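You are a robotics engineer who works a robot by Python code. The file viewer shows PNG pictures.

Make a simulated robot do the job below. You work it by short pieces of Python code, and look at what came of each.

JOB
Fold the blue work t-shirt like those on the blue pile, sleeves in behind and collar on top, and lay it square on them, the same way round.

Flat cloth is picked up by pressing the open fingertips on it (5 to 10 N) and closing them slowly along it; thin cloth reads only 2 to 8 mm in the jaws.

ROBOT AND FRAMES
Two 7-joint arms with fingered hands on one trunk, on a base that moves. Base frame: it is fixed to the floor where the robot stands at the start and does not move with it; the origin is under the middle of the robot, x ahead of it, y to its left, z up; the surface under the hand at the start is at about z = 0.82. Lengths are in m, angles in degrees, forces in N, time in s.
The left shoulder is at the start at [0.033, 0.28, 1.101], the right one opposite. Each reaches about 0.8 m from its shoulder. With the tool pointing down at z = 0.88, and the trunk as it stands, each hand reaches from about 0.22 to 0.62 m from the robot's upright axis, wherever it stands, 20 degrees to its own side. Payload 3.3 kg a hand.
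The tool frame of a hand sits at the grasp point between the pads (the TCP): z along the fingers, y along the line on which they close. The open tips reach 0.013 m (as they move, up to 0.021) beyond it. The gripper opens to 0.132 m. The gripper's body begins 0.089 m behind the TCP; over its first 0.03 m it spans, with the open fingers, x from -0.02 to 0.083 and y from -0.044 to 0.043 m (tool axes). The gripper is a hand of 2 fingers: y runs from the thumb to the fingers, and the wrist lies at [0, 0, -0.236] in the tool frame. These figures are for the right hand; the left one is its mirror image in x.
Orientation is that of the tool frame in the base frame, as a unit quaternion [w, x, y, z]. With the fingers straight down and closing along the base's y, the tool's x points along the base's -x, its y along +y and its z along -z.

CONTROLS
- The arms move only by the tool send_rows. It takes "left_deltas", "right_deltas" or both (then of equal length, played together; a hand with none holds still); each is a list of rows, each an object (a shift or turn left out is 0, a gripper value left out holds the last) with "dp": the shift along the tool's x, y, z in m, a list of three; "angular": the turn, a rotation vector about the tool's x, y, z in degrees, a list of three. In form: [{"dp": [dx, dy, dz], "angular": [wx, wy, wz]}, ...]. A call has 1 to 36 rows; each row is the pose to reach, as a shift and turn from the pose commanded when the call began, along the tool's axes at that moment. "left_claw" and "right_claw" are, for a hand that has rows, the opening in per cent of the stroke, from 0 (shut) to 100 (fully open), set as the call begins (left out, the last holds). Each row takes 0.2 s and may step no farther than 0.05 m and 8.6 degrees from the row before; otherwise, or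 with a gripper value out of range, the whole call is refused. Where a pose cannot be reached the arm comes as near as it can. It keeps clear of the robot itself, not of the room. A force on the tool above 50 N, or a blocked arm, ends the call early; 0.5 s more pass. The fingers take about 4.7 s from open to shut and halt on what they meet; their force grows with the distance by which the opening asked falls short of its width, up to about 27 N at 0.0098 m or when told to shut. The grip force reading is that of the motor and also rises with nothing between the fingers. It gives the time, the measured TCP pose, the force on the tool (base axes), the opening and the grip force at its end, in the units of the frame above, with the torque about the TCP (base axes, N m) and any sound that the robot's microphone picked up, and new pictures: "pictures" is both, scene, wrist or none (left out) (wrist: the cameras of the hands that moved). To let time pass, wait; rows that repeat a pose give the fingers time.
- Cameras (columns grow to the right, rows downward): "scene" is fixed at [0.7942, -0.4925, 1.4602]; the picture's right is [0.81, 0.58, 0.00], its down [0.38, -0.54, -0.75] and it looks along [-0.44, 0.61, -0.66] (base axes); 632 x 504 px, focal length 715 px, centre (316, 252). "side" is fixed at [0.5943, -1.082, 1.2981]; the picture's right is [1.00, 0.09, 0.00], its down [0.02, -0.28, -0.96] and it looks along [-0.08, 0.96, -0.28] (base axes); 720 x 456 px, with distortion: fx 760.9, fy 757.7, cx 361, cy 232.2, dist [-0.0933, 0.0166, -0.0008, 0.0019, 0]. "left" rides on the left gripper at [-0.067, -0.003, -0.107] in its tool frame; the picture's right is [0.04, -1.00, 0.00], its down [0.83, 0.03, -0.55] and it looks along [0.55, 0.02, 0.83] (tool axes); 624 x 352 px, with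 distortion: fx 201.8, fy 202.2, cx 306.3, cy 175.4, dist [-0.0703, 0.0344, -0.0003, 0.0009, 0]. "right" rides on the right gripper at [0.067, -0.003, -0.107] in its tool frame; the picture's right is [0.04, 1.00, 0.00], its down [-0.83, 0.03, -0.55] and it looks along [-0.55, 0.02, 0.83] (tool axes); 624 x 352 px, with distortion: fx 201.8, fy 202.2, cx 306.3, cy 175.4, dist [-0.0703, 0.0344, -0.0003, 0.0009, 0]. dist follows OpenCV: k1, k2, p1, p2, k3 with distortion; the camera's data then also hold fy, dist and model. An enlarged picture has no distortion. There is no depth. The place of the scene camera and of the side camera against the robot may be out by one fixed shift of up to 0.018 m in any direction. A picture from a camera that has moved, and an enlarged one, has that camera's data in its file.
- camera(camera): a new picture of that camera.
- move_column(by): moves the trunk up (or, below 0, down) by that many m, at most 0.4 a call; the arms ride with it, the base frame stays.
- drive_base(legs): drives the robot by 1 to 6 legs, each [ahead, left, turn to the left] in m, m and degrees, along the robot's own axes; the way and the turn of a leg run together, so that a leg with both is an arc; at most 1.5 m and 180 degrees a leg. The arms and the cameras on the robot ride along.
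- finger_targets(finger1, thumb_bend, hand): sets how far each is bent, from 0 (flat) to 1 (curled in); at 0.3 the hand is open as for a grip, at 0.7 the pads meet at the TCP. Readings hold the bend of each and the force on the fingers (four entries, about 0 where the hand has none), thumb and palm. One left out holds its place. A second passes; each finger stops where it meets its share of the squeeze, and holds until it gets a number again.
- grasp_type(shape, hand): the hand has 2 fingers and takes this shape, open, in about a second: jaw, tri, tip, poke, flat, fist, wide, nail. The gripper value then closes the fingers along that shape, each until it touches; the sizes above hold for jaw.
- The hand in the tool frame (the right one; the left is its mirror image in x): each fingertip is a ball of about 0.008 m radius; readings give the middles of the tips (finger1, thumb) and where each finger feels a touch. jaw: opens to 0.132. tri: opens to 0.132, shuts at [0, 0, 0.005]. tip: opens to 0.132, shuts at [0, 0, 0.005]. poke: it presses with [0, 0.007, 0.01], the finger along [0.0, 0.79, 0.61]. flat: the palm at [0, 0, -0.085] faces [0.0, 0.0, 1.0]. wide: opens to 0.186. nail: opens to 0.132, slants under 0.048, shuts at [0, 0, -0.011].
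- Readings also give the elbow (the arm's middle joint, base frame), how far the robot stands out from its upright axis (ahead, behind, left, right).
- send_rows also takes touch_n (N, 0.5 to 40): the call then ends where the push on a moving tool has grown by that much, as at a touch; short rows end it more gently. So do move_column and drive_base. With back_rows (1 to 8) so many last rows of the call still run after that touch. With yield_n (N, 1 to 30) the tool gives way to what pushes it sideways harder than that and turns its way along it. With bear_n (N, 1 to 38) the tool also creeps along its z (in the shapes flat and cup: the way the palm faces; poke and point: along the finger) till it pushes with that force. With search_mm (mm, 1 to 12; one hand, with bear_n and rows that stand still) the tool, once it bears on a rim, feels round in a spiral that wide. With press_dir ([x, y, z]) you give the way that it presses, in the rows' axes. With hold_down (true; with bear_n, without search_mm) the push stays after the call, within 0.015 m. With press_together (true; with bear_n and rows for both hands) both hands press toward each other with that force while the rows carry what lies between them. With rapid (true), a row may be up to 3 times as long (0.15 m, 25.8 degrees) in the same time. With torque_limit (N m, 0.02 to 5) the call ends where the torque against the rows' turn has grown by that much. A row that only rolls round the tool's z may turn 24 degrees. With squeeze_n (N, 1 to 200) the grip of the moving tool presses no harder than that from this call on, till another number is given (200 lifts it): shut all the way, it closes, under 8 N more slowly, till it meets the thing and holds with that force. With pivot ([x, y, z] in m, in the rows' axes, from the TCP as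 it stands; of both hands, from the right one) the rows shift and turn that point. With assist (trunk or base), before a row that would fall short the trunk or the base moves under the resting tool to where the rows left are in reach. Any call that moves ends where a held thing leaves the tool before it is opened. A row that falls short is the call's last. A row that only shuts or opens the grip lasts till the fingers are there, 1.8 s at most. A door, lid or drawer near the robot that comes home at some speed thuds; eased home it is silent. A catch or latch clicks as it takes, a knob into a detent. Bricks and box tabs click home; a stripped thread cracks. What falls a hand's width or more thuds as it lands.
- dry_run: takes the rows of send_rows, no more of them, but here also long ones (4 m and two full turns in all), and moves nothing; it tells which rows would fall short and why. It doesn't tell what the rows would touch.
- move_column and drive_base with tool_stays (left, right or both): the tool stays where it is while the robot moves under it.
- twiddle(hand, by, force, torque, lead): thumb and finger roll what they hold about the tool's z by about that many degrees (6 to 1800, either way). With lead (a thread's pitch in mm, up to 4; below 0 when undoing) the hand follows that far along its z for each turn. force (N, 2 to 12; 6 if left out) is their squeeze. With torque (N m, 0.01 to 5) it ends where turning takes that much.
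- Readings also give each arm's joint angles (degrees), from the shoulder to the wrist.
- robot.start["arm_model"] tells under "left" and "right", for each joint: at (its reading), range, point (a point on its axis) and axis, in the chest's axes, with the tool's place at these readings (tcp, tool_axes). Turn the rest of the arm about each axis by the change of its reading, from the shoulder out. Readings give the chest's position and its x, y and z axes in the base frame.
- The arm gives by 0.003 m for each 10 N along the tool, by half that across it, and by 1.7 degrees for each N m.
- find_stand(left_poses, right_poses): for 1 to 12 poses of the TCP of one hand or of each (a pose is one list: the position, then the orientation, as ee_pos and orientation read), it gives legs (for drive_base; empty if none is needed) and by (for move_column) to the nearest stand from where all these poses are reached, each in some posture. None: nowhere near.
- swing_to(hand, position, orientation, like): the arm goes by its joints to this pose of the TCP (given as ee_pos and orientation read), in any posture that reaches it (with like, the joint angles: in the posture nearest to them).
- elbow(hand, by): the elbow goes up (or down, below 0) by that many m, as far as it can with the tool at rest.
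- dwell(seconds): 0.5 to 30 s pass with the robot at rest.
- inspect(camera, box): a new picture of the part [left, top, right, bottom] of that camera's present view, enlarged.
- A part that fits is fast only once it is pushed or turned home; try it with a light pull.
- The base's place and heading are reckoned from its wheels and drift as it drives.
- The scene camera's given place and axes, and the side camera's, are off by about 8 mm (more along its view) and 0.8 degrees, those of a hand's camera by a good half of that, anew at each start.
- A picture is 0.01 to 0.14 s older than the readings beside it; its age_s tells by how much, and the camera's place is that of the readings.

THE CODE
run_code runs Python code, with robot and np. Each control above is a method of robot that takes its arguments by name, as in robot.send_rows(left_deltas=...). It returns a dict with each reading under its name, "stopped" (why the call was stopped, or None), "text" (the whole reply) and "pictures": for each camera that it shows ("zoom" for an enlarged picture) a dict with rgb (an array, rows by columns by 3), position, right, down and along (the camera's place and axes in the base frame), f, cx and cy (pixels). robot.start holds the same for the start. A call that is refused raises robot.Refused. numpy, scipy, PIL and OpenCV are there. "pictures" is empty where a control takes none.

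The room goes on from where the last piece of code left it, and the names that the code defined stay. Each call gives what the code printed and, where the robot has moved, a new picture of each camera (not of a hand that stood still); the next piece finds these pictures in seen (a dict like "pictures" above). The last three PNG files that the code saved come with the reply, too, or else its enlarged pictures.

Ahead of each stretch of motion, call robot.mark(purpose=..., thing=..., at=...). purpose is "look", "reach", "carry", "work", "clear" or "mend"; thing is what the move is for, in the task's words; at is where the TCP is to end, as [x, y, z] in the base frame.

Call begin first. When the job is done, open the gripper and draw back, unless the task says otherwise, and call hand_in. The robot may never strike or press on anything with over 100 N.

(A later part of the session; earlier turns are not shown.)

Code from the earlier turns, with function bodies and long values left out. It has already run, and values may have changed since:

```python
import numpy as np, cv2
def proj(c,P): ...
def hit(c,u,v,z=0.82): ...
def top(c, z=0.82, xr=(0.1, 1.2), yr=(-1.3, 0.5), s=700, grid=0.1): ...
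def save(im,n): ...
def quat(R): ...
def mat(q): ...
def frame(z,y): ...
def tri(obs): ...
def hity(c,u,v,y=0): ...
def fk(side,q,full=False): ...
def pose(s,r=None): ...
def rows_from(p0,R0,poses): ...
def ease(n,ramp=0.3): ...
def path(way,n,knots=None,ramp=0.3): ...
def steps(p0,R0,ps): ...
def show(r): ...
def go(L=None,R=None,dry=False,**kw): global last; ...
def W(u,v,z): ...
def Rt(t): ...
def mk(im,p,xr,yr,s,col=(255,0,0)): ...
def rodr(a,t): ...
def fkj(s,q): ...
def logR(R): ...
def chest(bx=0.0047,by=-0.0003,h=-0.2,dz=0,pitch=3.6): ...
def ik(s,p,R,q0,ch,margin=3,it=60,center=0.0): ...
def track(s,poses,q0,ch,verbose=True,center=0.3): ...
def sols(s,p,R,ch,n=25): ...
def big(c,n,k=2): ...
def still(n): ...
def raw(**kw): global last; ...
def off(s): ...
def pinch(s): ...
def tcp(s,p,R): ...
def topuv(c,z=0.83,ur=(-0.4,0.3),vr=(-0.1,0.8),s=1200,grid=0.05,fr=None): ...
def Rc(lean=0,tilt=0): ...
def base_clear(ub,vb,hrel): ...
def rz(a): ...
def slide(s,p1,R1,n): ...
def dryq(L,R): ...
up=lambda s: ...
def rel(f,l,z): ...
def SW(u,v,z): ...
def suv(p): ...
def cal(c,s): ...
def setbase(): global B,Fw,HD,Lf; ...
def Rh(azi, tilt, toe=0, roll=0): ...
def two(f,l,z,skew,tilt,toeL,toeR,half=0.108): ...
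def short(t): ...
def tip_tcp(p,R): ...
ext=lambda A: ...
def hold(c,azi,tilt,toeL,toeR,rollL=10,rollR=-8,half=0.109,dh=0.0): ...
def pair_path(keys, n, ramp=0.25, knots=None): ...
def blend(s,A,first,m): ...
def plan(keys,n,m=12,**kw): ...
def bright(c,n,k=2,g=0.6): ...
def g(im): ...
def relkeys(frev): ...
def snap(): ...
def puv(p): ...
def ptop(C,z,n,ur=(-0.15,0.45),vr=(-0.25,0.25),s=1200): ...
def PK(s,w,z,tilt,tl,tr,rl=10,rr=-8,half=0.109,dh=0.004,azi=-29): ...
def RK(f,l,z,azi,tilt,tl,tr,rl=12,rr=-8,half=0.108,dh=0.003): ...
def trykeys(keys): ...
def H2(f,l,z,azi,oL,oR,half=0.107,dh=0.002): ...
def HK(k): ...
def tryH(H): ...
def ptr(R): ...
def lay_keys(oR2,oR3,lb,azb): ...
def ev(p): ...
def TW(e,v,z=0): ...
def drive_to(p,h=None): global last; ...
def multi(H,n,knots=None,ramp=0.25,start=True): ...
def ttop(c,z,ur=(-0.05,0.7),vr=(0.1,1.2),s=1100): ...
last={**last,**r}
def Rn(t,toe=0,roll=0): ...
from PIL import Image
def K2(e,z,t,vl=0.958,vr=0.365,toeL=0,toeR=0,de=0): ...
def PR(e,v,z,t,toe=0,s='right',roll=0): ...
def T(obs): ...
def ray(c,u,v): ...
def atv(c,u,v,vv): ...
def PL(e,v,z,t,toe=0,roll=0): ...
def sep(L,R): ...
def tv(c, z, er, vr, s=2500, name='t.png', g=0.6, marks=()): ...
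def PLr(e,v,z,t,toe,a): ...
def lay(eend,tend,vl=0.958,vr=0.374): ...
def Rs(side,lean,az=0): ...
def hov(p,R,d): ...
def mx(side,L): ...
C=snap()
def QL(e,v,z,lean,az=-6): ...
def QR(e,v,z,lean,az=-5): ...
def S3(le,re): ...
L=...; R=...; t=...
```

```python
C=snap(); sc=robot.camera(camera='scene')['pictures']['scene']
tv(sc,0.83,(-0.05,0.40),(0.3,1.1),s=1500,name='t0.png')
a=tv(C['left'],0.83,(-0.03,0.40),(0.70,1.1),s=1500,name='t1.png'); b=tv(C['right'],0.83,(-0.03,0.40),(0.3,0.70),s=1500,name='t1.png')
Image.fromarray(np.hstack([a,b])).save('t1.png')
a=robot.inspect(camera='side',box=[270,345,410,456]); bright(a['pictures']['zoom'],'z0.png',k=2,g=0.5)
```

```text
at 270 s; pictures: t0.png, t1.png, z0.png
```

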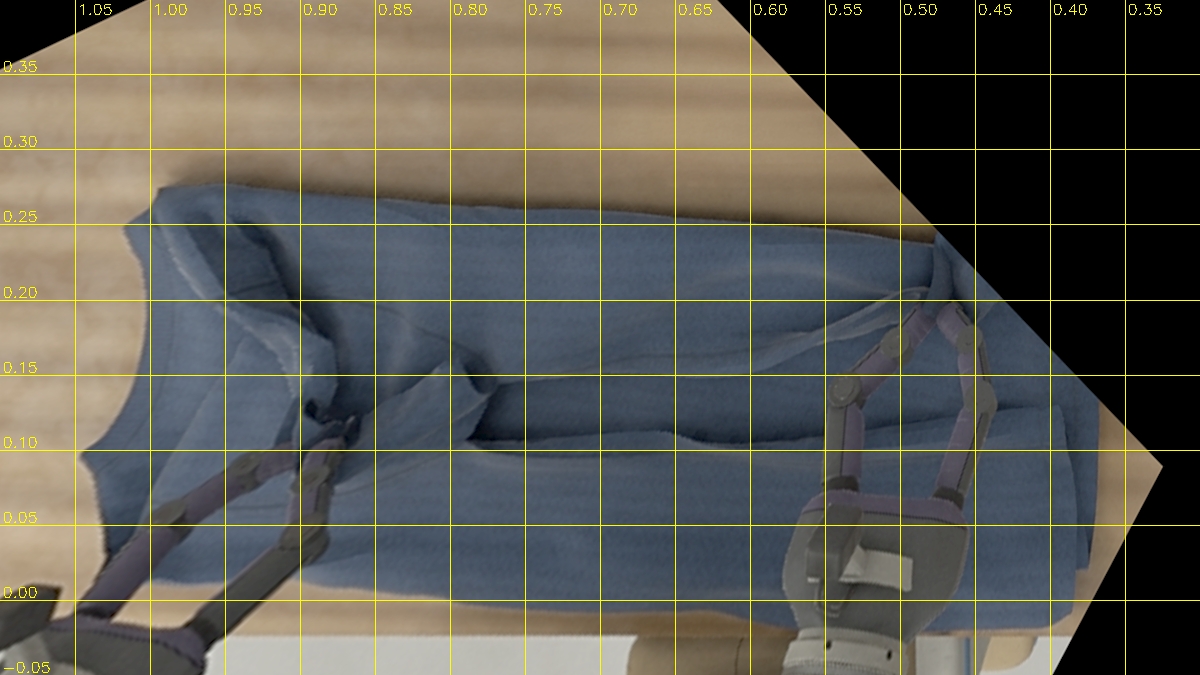

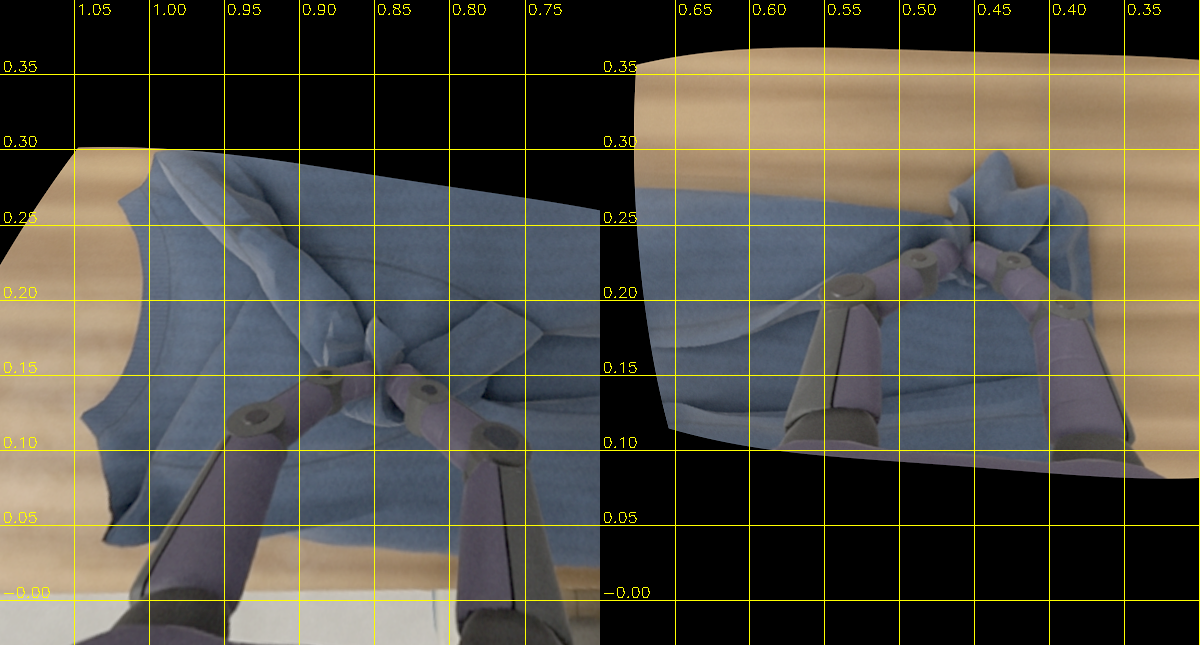

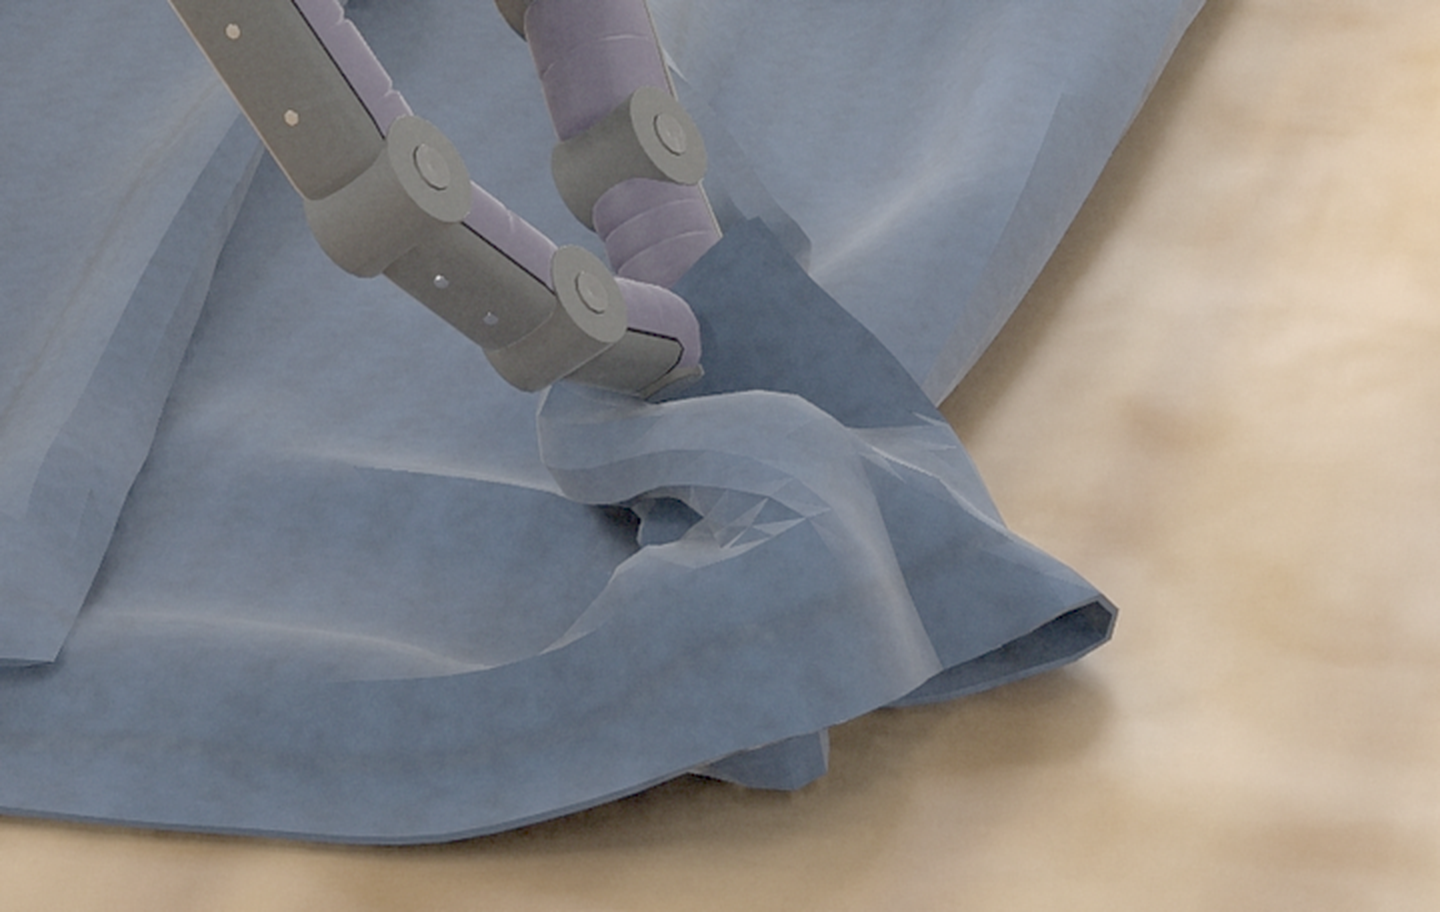

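```python
L=path([pose('left'),QL(0.20,0.848,0.925,24),QL(0.222,0.853,0.905,28),QL(0.203,0.855,0.866,30)],12)
t=dryq(L,None); print(t)
if 'every' in t:
    robot.mark(purpose='work',thing='blue work t-shirt',at=[float(x) for x in L[-1][0]])
    r=go(L,None)
    C=snap(); sc=robot.camera(camera='scene')['pictures']['scene']
    tv(sc,0.83,(-0.05,0.40),(0.3,1.1),s=1500,name='t0.png')
```

```text
every row is in reach
t 272.3 stopped None
left [0.529, 0.1291, 0.8693] z [ 0.48 -0.12 -0.87] F [0.0, -0.2, 0.1] w 0.0025 g 27.2 tips [[-0.0006, 0.0075, 0.0056], [0.0002, -0.0082, 0.0037]] q [125.9, 26.0, -116.3, 141.5, -68.6, -19.0, -74.6]
right [0.4951, -0.271, 0.8619] z [ 0.62 -0.15 -0.77] F [1.5, 0.7, -0.4] w 0.0016 g 27.4 tips [[0.0, 0.0041, 0.0048], [0.0001, -0.0134, 0.0033]] q [128.9, 5.3, -128.2, 141.8, -70.5, -29.8, -42.8]
base [0.1239, -0.0176, -7.5] chest [0.14, -0.0201, 1.0998] [0.9895, -0.1296, -0.0638]
at 272 s; pictures: scene, left, side, t0.png
```

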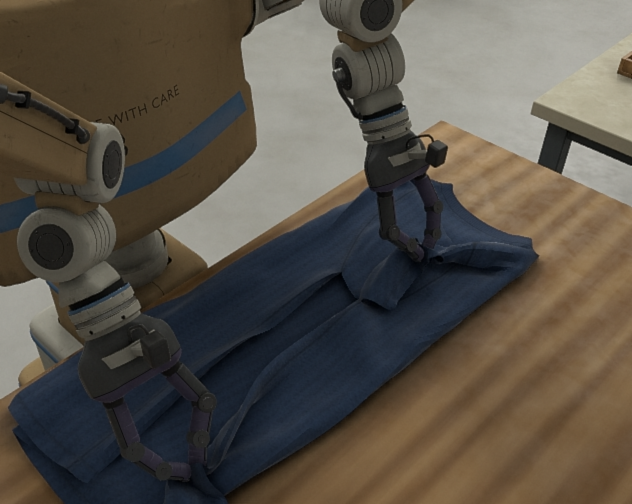

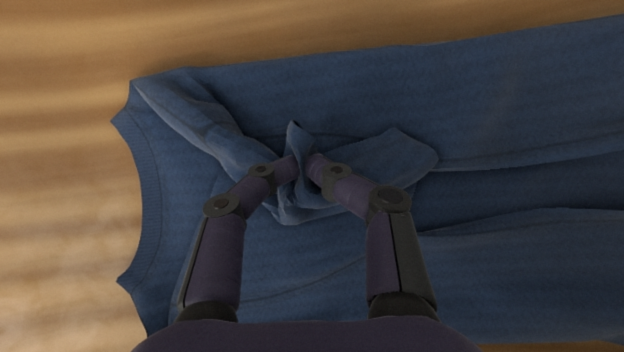

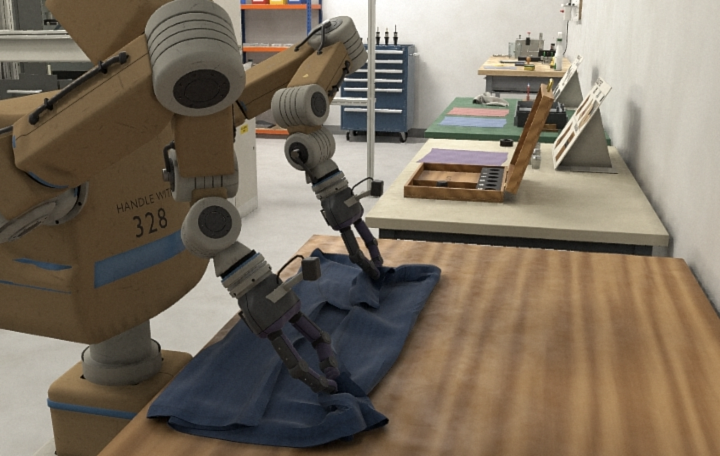

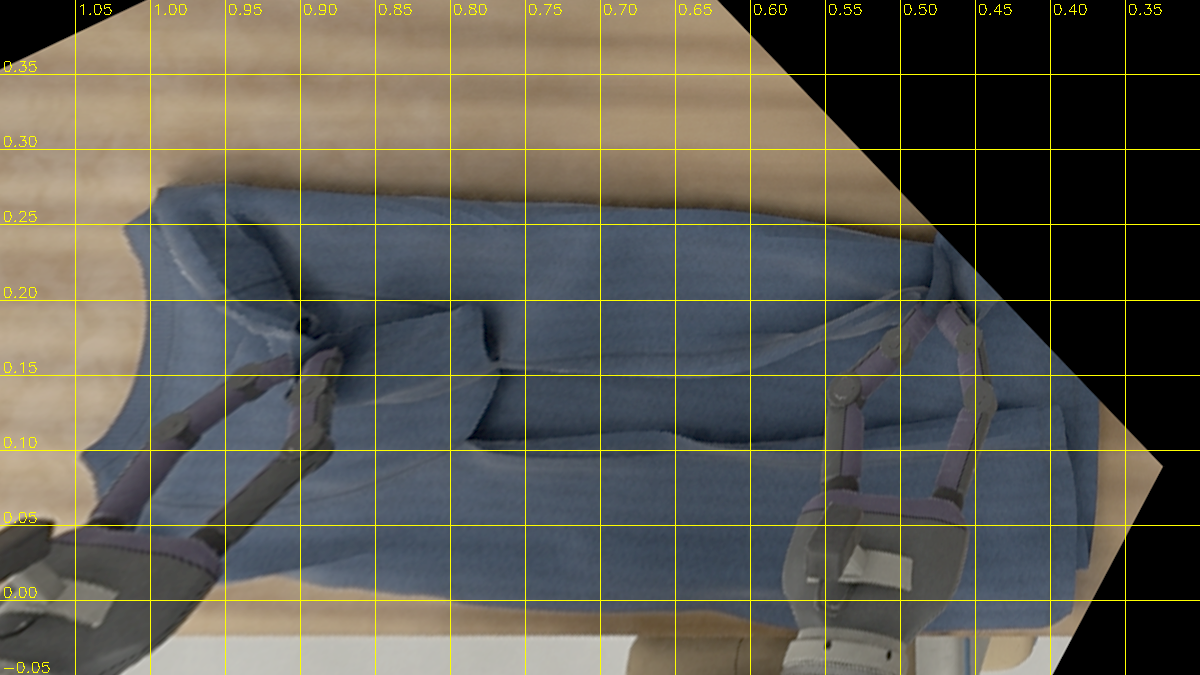

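```python
L=path([pose('left'),QL(0.24,0.852,0.945,28),QL(0.315,0.848,0.975,26),QL(0.385,0.842,0.945,24)],14)
t=dryq(L,None); print(t)
if 'every' in t:
    robot.mark(purpose='mend',thing='blue work t-shirt',at=[float(x) for x in L[-1][0]])
    r=go(L,None)
    sc=robot.camera(camera='scene')['pictures']['scene']
    tv(sc,0.83,(-0.05,0.45),(0.3,1.1),s=1500,name='t0.png')
    a=robot.inspect(camera='side',box=[330,220,510,340]); bright(a['pictures']['zoom'],'z0.png',k=2,g=0.5)
```

```text
every row is in reach
t 275.6 stopped None
left [0.7077, 0.0895, 0.9503] z [ 0.4  -0.1  -0.91] F [-0.1, -0.2, -0.1] w 0.0025 g 26.4 tips [[-0.0006, 0.0075, 0.0056], [0.0002, -0.0082, 0.0037]] q [125.6, 15.3, -117.8, 78.7, -63.5, 13.4, -121.5]
right [0.4951, -0.2711, 0.8619] z [ 0.62 -0.15 -0.77] F [1.4, 0.6, -0.3] w 0.0016 g 27.7 tips [[0.0, 0.0041, 0.0048], [0.0001, -0.0134, 0.0033]] q [128.8, 5.2, -128.3, 141.9, -70.6, -29.9, -42.5]
base [0.1239, -0.0176, -7.5] chest [0.1405, -0.0204, 1.1003] [0.9895, -0.1296, -0.0642]
at 276 s; pictures: scene, left, side, t0.png, z0.png
```

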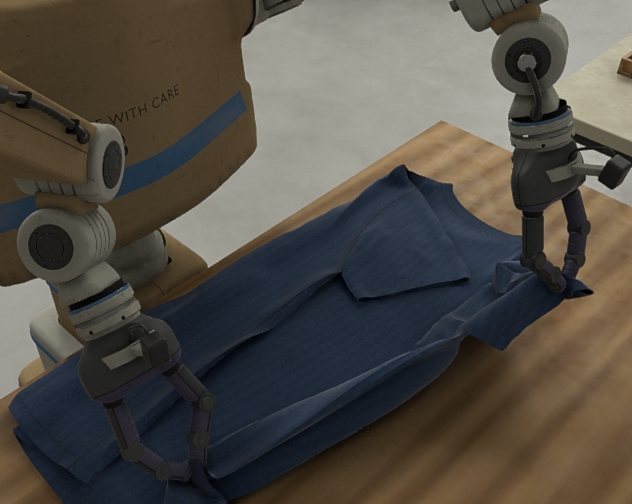

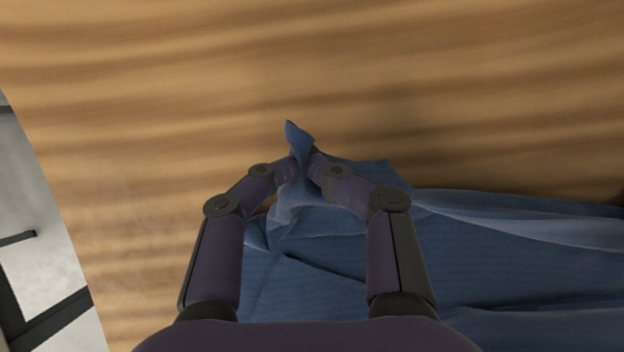

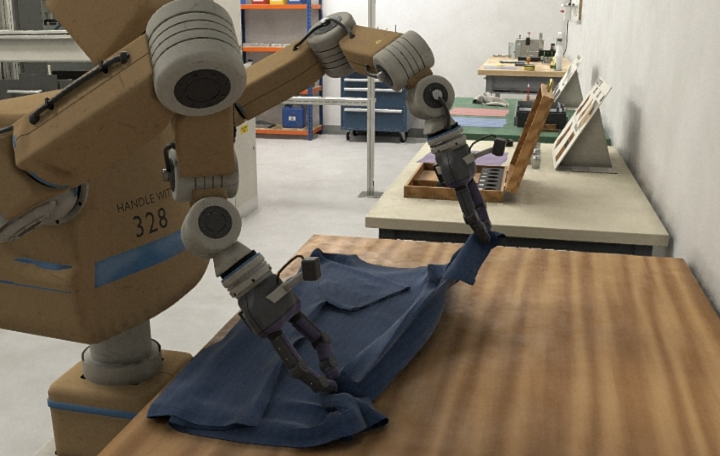

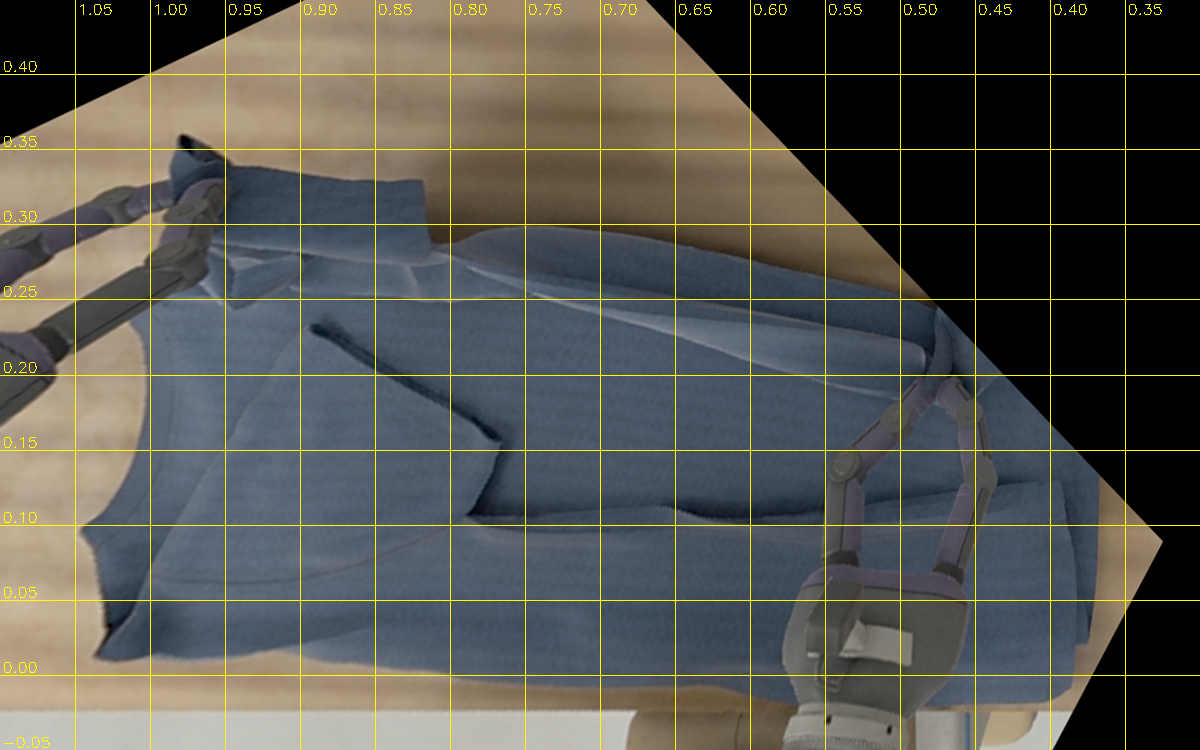

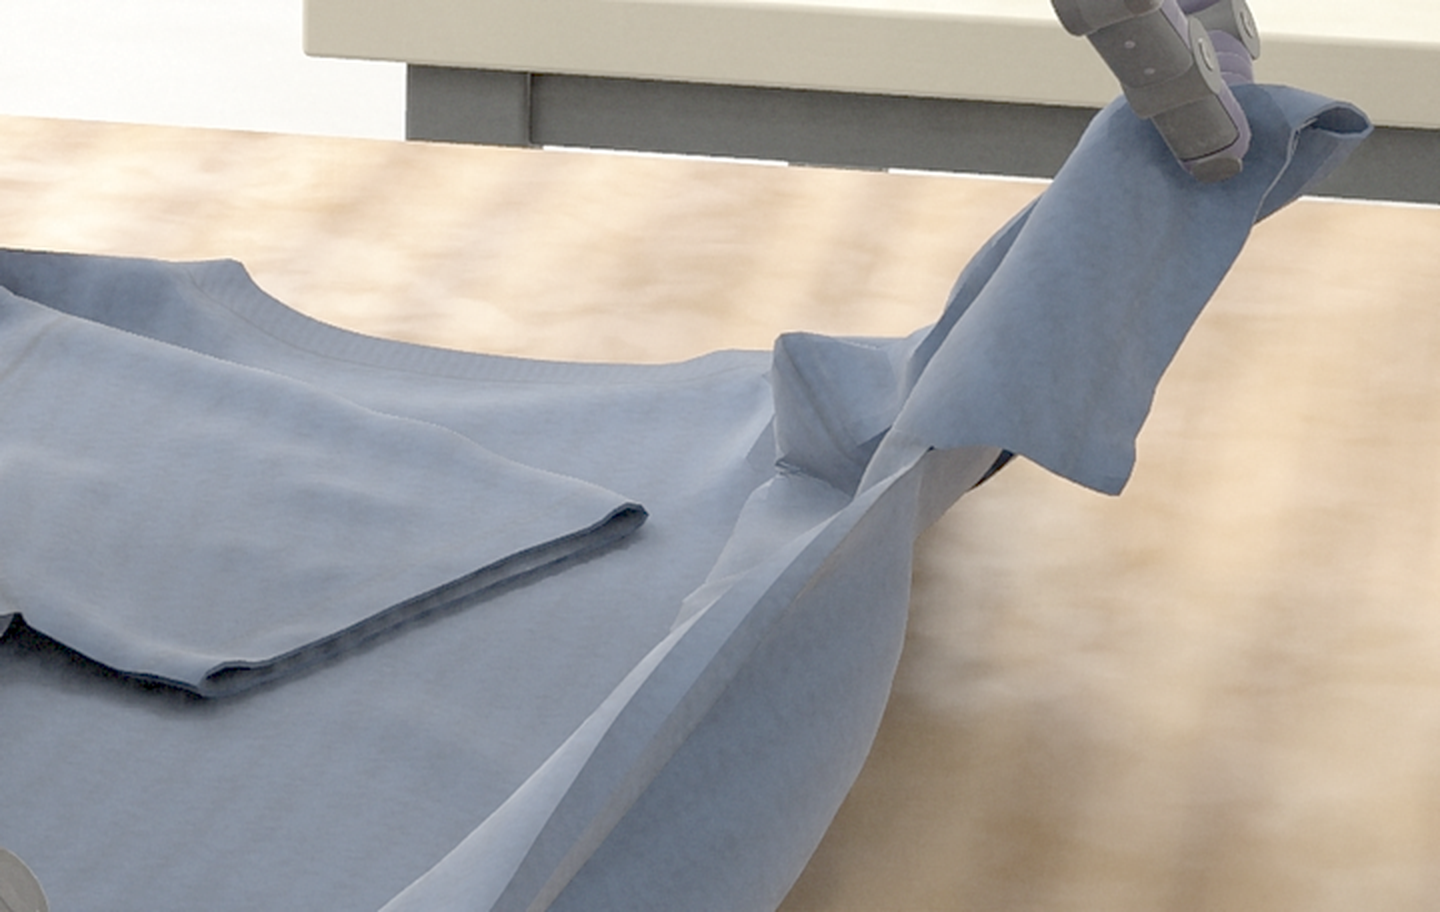

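```python
L=path([pose('left'),QL(0.43,0.835,0.93,25),QL(0.468,0.83,0.895,27)],7)
t=dryq(L,None); print(t)
if 'every' in t:
    robot.mark(purpose='mend',thing='blue work t-shirt',at=[float(x) for x in L[-1][0]])
    r=go(L,None)
    sc=robot.camera(camera='scene')['pictures']['scene']
    tv(sc,0.83,(-0.05,0.5),(0.3,1.1),s=1500,name='t0.png')
    a=robot.inspect(camera='side',box=[380,220,580,350]); bright(a['pictures']['zoom'],'z0.png',k=2,g=0.5)
```

```text
every row is in reach
t 278.7 stopped None
left [0.788, 0.0669, 0.8991] z [ 0.44 -0.11 -0.89] F [-0.8, -0.8, -0.2] w 0.0025 g 27.3 tips [[-0.0006, 0.0075, 0.0056], [0.0002, -0.0082, 0.0037]] q [112.9, 2.3, -126.4, 47.3, -53.7, 19.6, -132.1]
right [0.4953, -0.2713, 0.8618] z [ 0.62 -0.15 -0.77] F [2.0, 1.2, 0.0] w 0.0016 g 26.9 tips [[0.0, 0.0041, 0.0048], [0.0001, -0.0134, 0.0033]] q [128.8, 5.1, -128.2, 141.9, -70.6, -30.0, -42.5]
base [0.1239, -0.0176, -7.5] chest [0.1408, -0.0207, 1.1003] [0.9895, -0.1295, -0.0645]
at 279 s; pictures: scene, left, side, t0.png, z0.png
```

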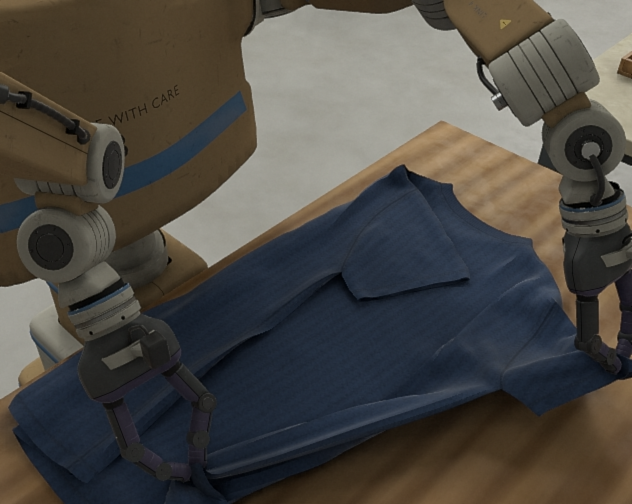

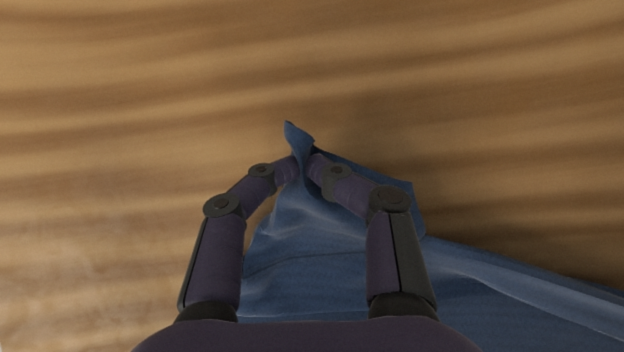

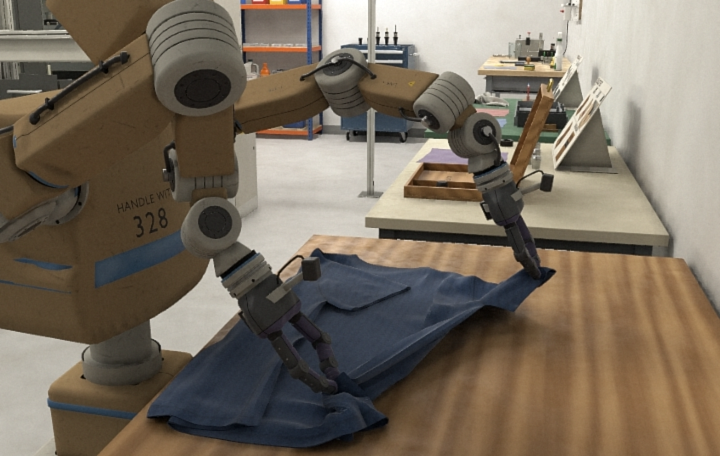

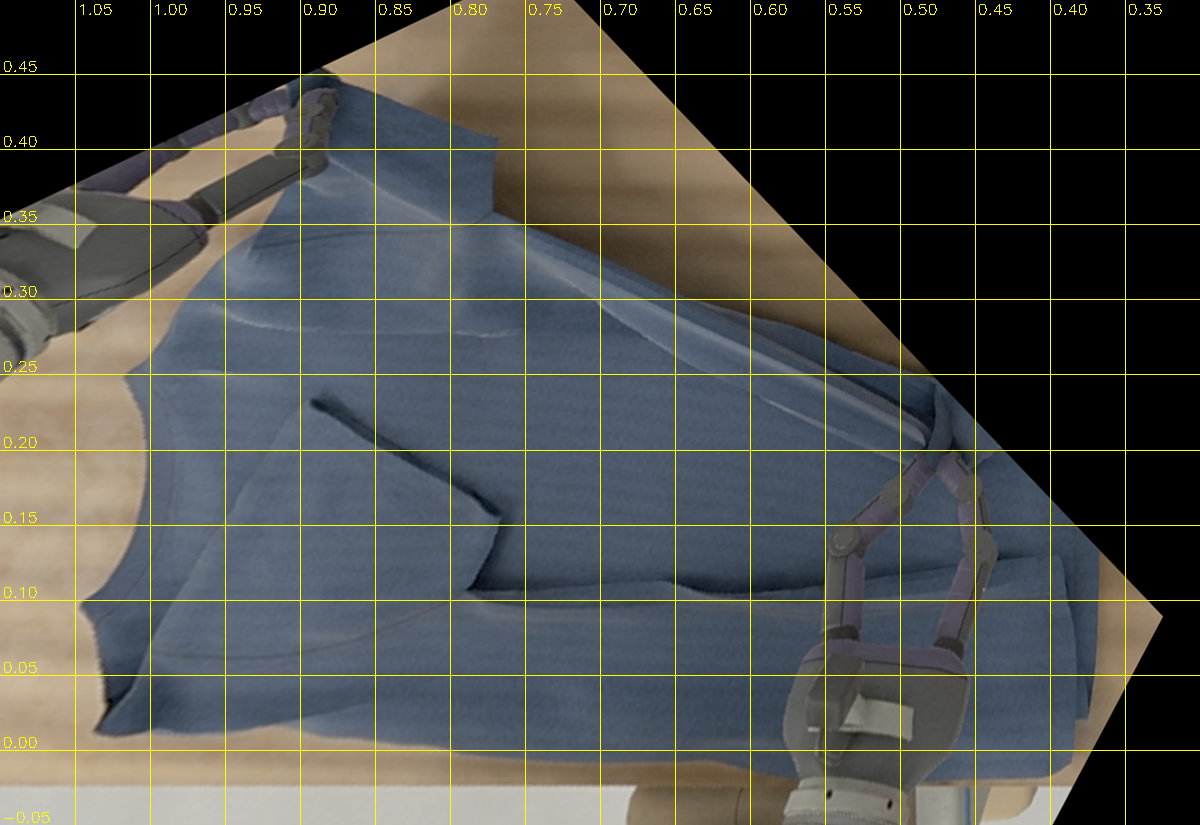

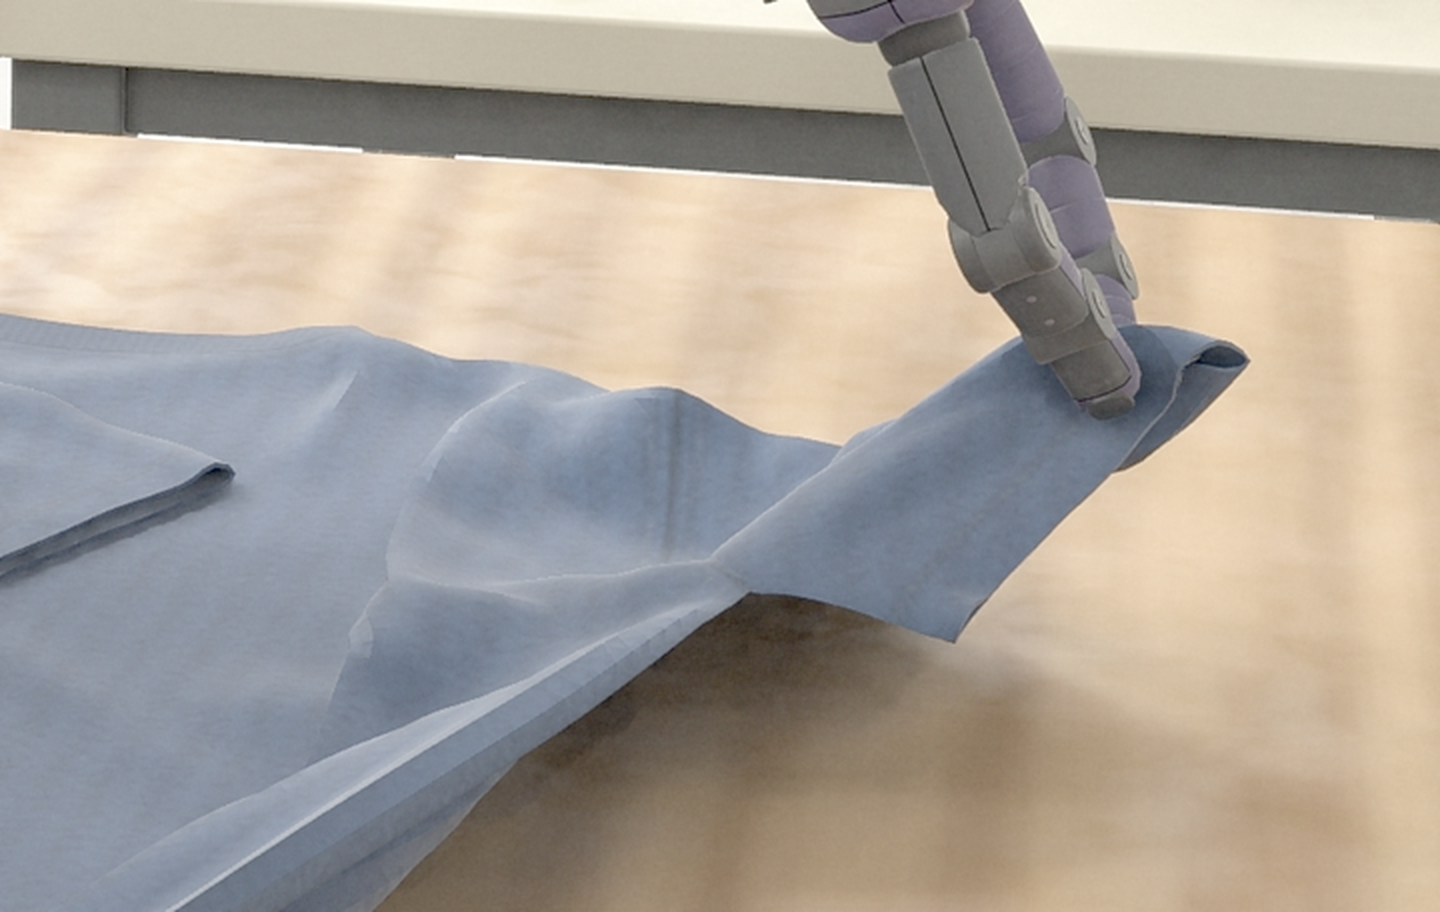

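```python
L=path([pose('left'),QL(0.405,0.835,0.945,26),QL(0.33,0.843,0.958,27),QL(0.265,0.85,0.93,28),QL(0.228,0.853,0.895,30)],16)
t=dryq(L,None); print(t)
if 'every' in t:
    robot.mark(purpose='work',thing='blue work t-shirt',at=[float(x) for x in L[-1][0]])
    r=go(L,None)
    sc=robot.camera(camera='scene')['pictures']['scene']; C=snap()
    tv(sc,0.83,(-0.05,0.42),(0.3,1.1),s=1500,name='t0.png')
    tv(C['left'],0.83,(-0.03,0.40),(0.60,1.1),s=2000,name='t1.png')
    a=robot.inspect(camera='side',box=[310,220,490,340]); bright(a['pictures']['zoom'],'z0.png',k=2,g=0.5)
```

```text
every row is in reach
t 282.6 stopped None
left [0.552, 0.1245, 0.8994] z [ 0.48 -0.12 -0.87] F [0.0, 0.0, -0.3] w 0.0025 g 26.1 tips [[-0.0006, 0.0075, 0.0056], [0.0002, -0.0082, 0.0037]] q [129.4, 28.6, -113.6, 135.9, -68.3, -11.7, -81.9]
right [0.4951, -0.2709, 0.8619] z [ 0.62 -0.15 -0.77] F [1.4, 0.8, -0.3] w 0.0016 g 26.9 tips [[0.0, 0.0041, 0.0048], [0.0001, -0.0134, 0.0033]] q [129.0, 5.4, -128.1, 141.8, -70.5, -29.7, -42.9]
base [0.1239, -0.0176, -7.5] chest [0.1401, -0.02, 1.0992] [0.9895, -0.1295, -0.0642]
at 284 s; pictures: scene, left, side, t0.png, t1.png, z0.png
```

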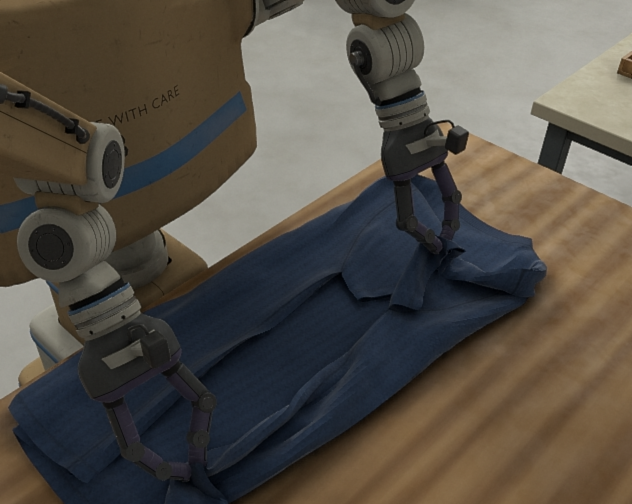

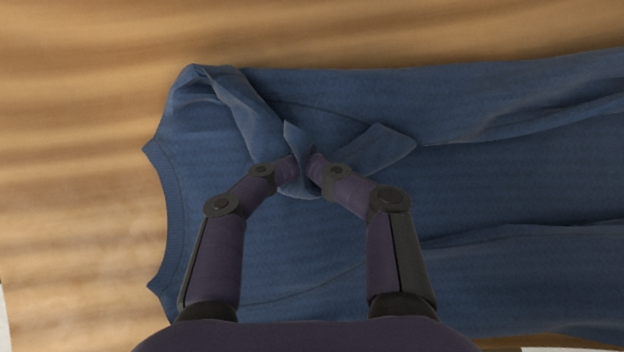

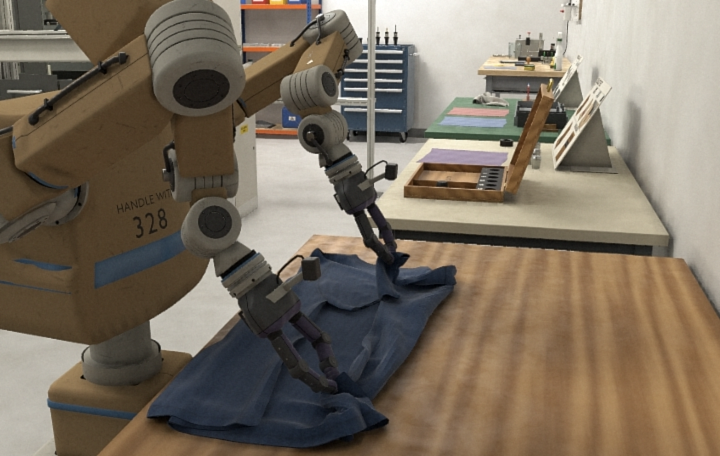

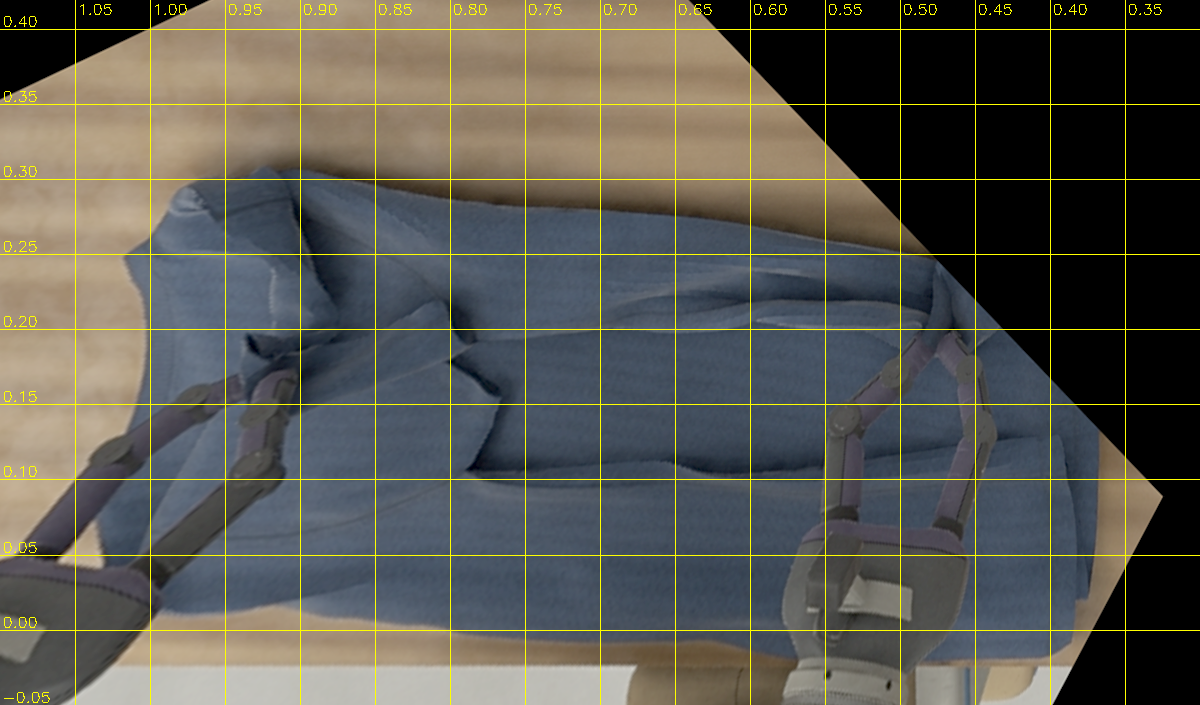

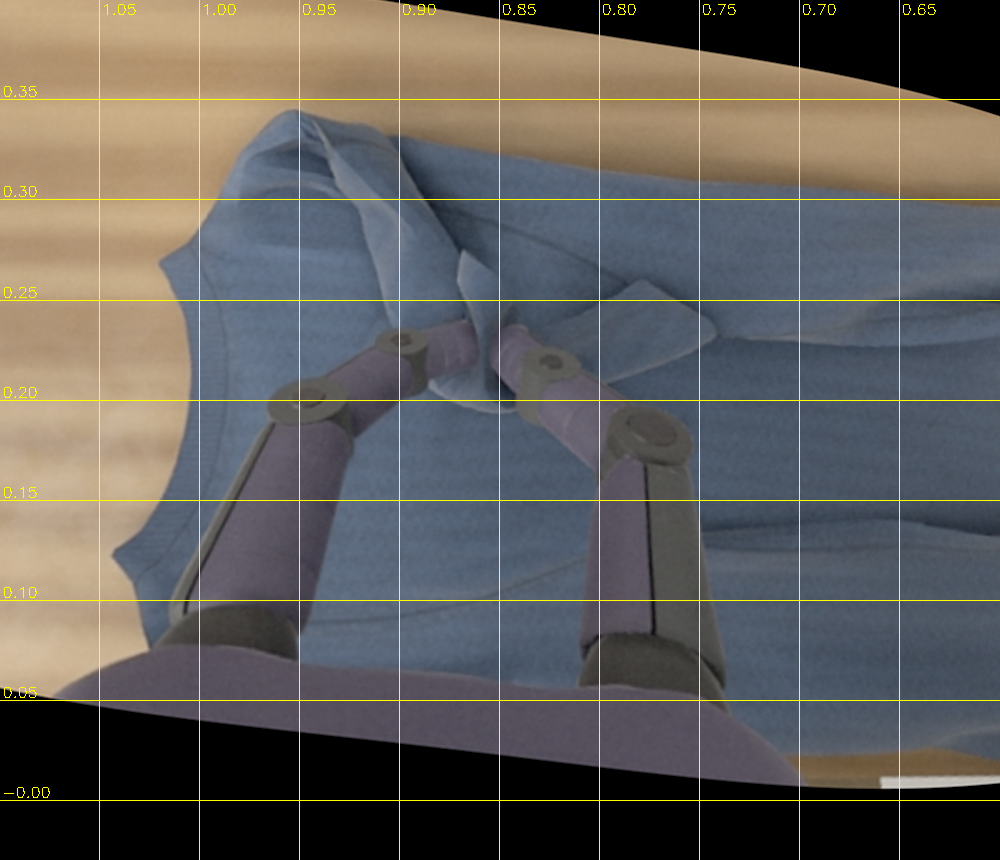

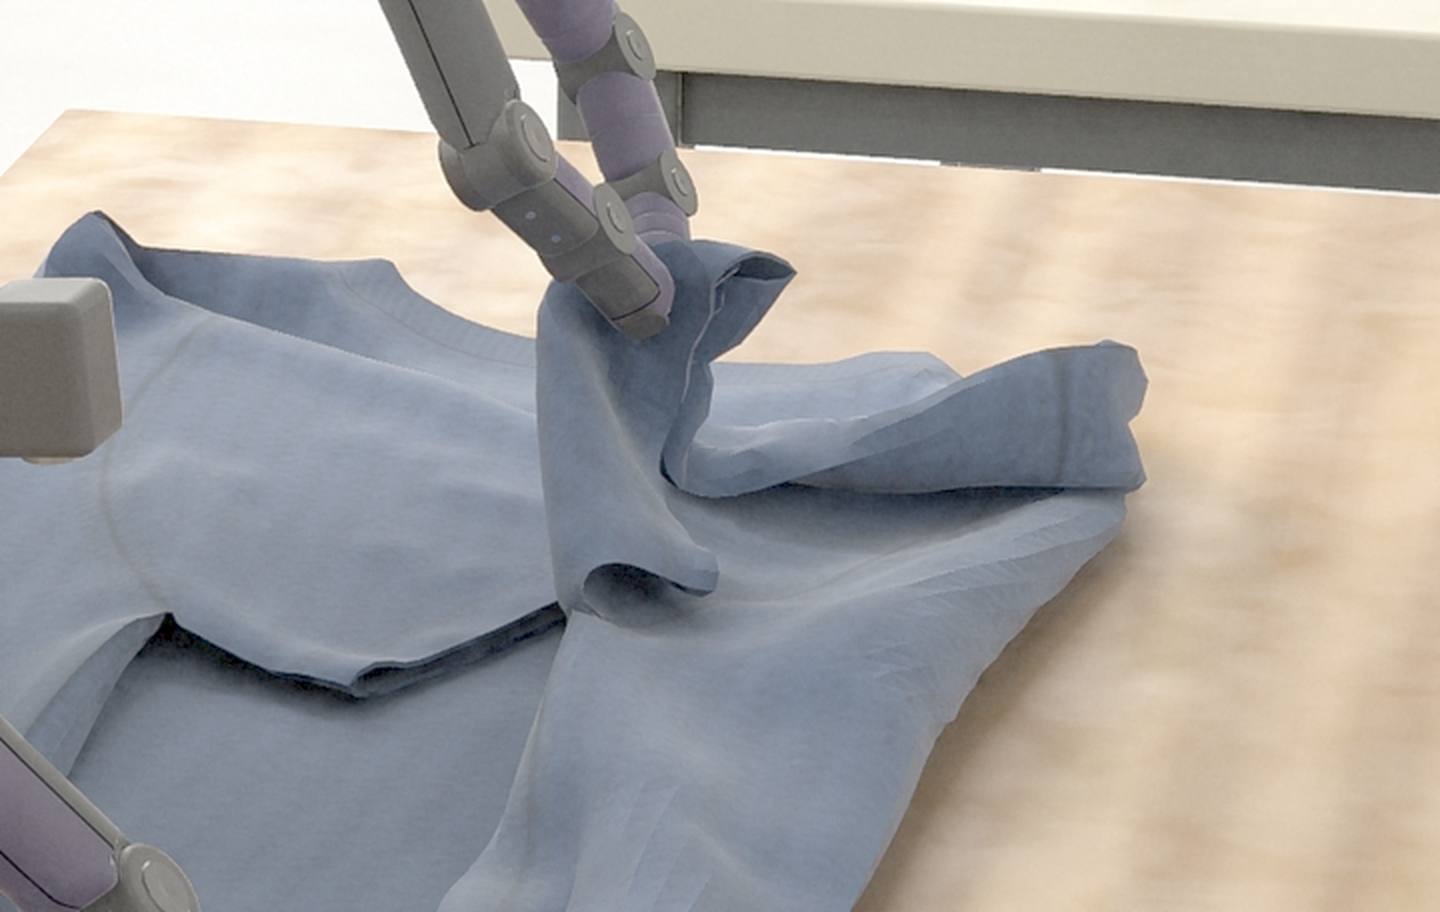

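```python
L=path([pose('left'),QL(0.19,0.868,0.882,26)],5)
t=dryq(L,None); print(t)
if 'every' in t:
    robot.mark(purpose='work',thing='blue work t-shirt',at=[float(x) for x in L[-1][0]])
    r=go(L,None)
    sc=robot.camera(camera='scene')['pictures']['scene']; C=snap()
    tv(sc,0.83,(-0.05,0.42),(0.3,1.1),s=1500,name='t0.png')
    tv(C['left'],0.83,(-0.03,0.40),(0.60,1.1),s=2000,name='t1.png')
    a=robot.inspect(camera='side',box=[310,220,490,340]); bright(a['pictures']['zoom'],'z0.png',k=2,g=0.5)
```

```text
every row is in reach
t 285.8 stopped None
left [0.5197, 0.1418, 0.886] z [ 0.42 -0.11 -0.9 ] F [0.1, -0.2, -0.1] w 0.0025 g 27.0 tips [[-0.0006, 0.0075, 0.0056], [0.0002, -0.0082, 0.0037]] q [130.5, 30.5, -114.9, 141.7, -67.5, -9.5, -78.7]
right [0.4951, -0.2709, 0.8619] z [ 0.62 -0.15 -0.77] F [1.4, 0.6, -0.6] w 0.0016 g 27.0 tips [[0.0, 0.0041, 0.0048], [0.0001, -0.0134, 0.0033]] q [129.0, 5.4, -128.1, 141.8, -70.5, -29.7, -42.9]
base [0.1239, -0.0176, -7.5] chest [0.14, -0.02, 1.0992] [0.9895, -0.1296, -0.0641]
at 286 s; pictures: scene, left, side, t0.png, t1.png, z0.png
```

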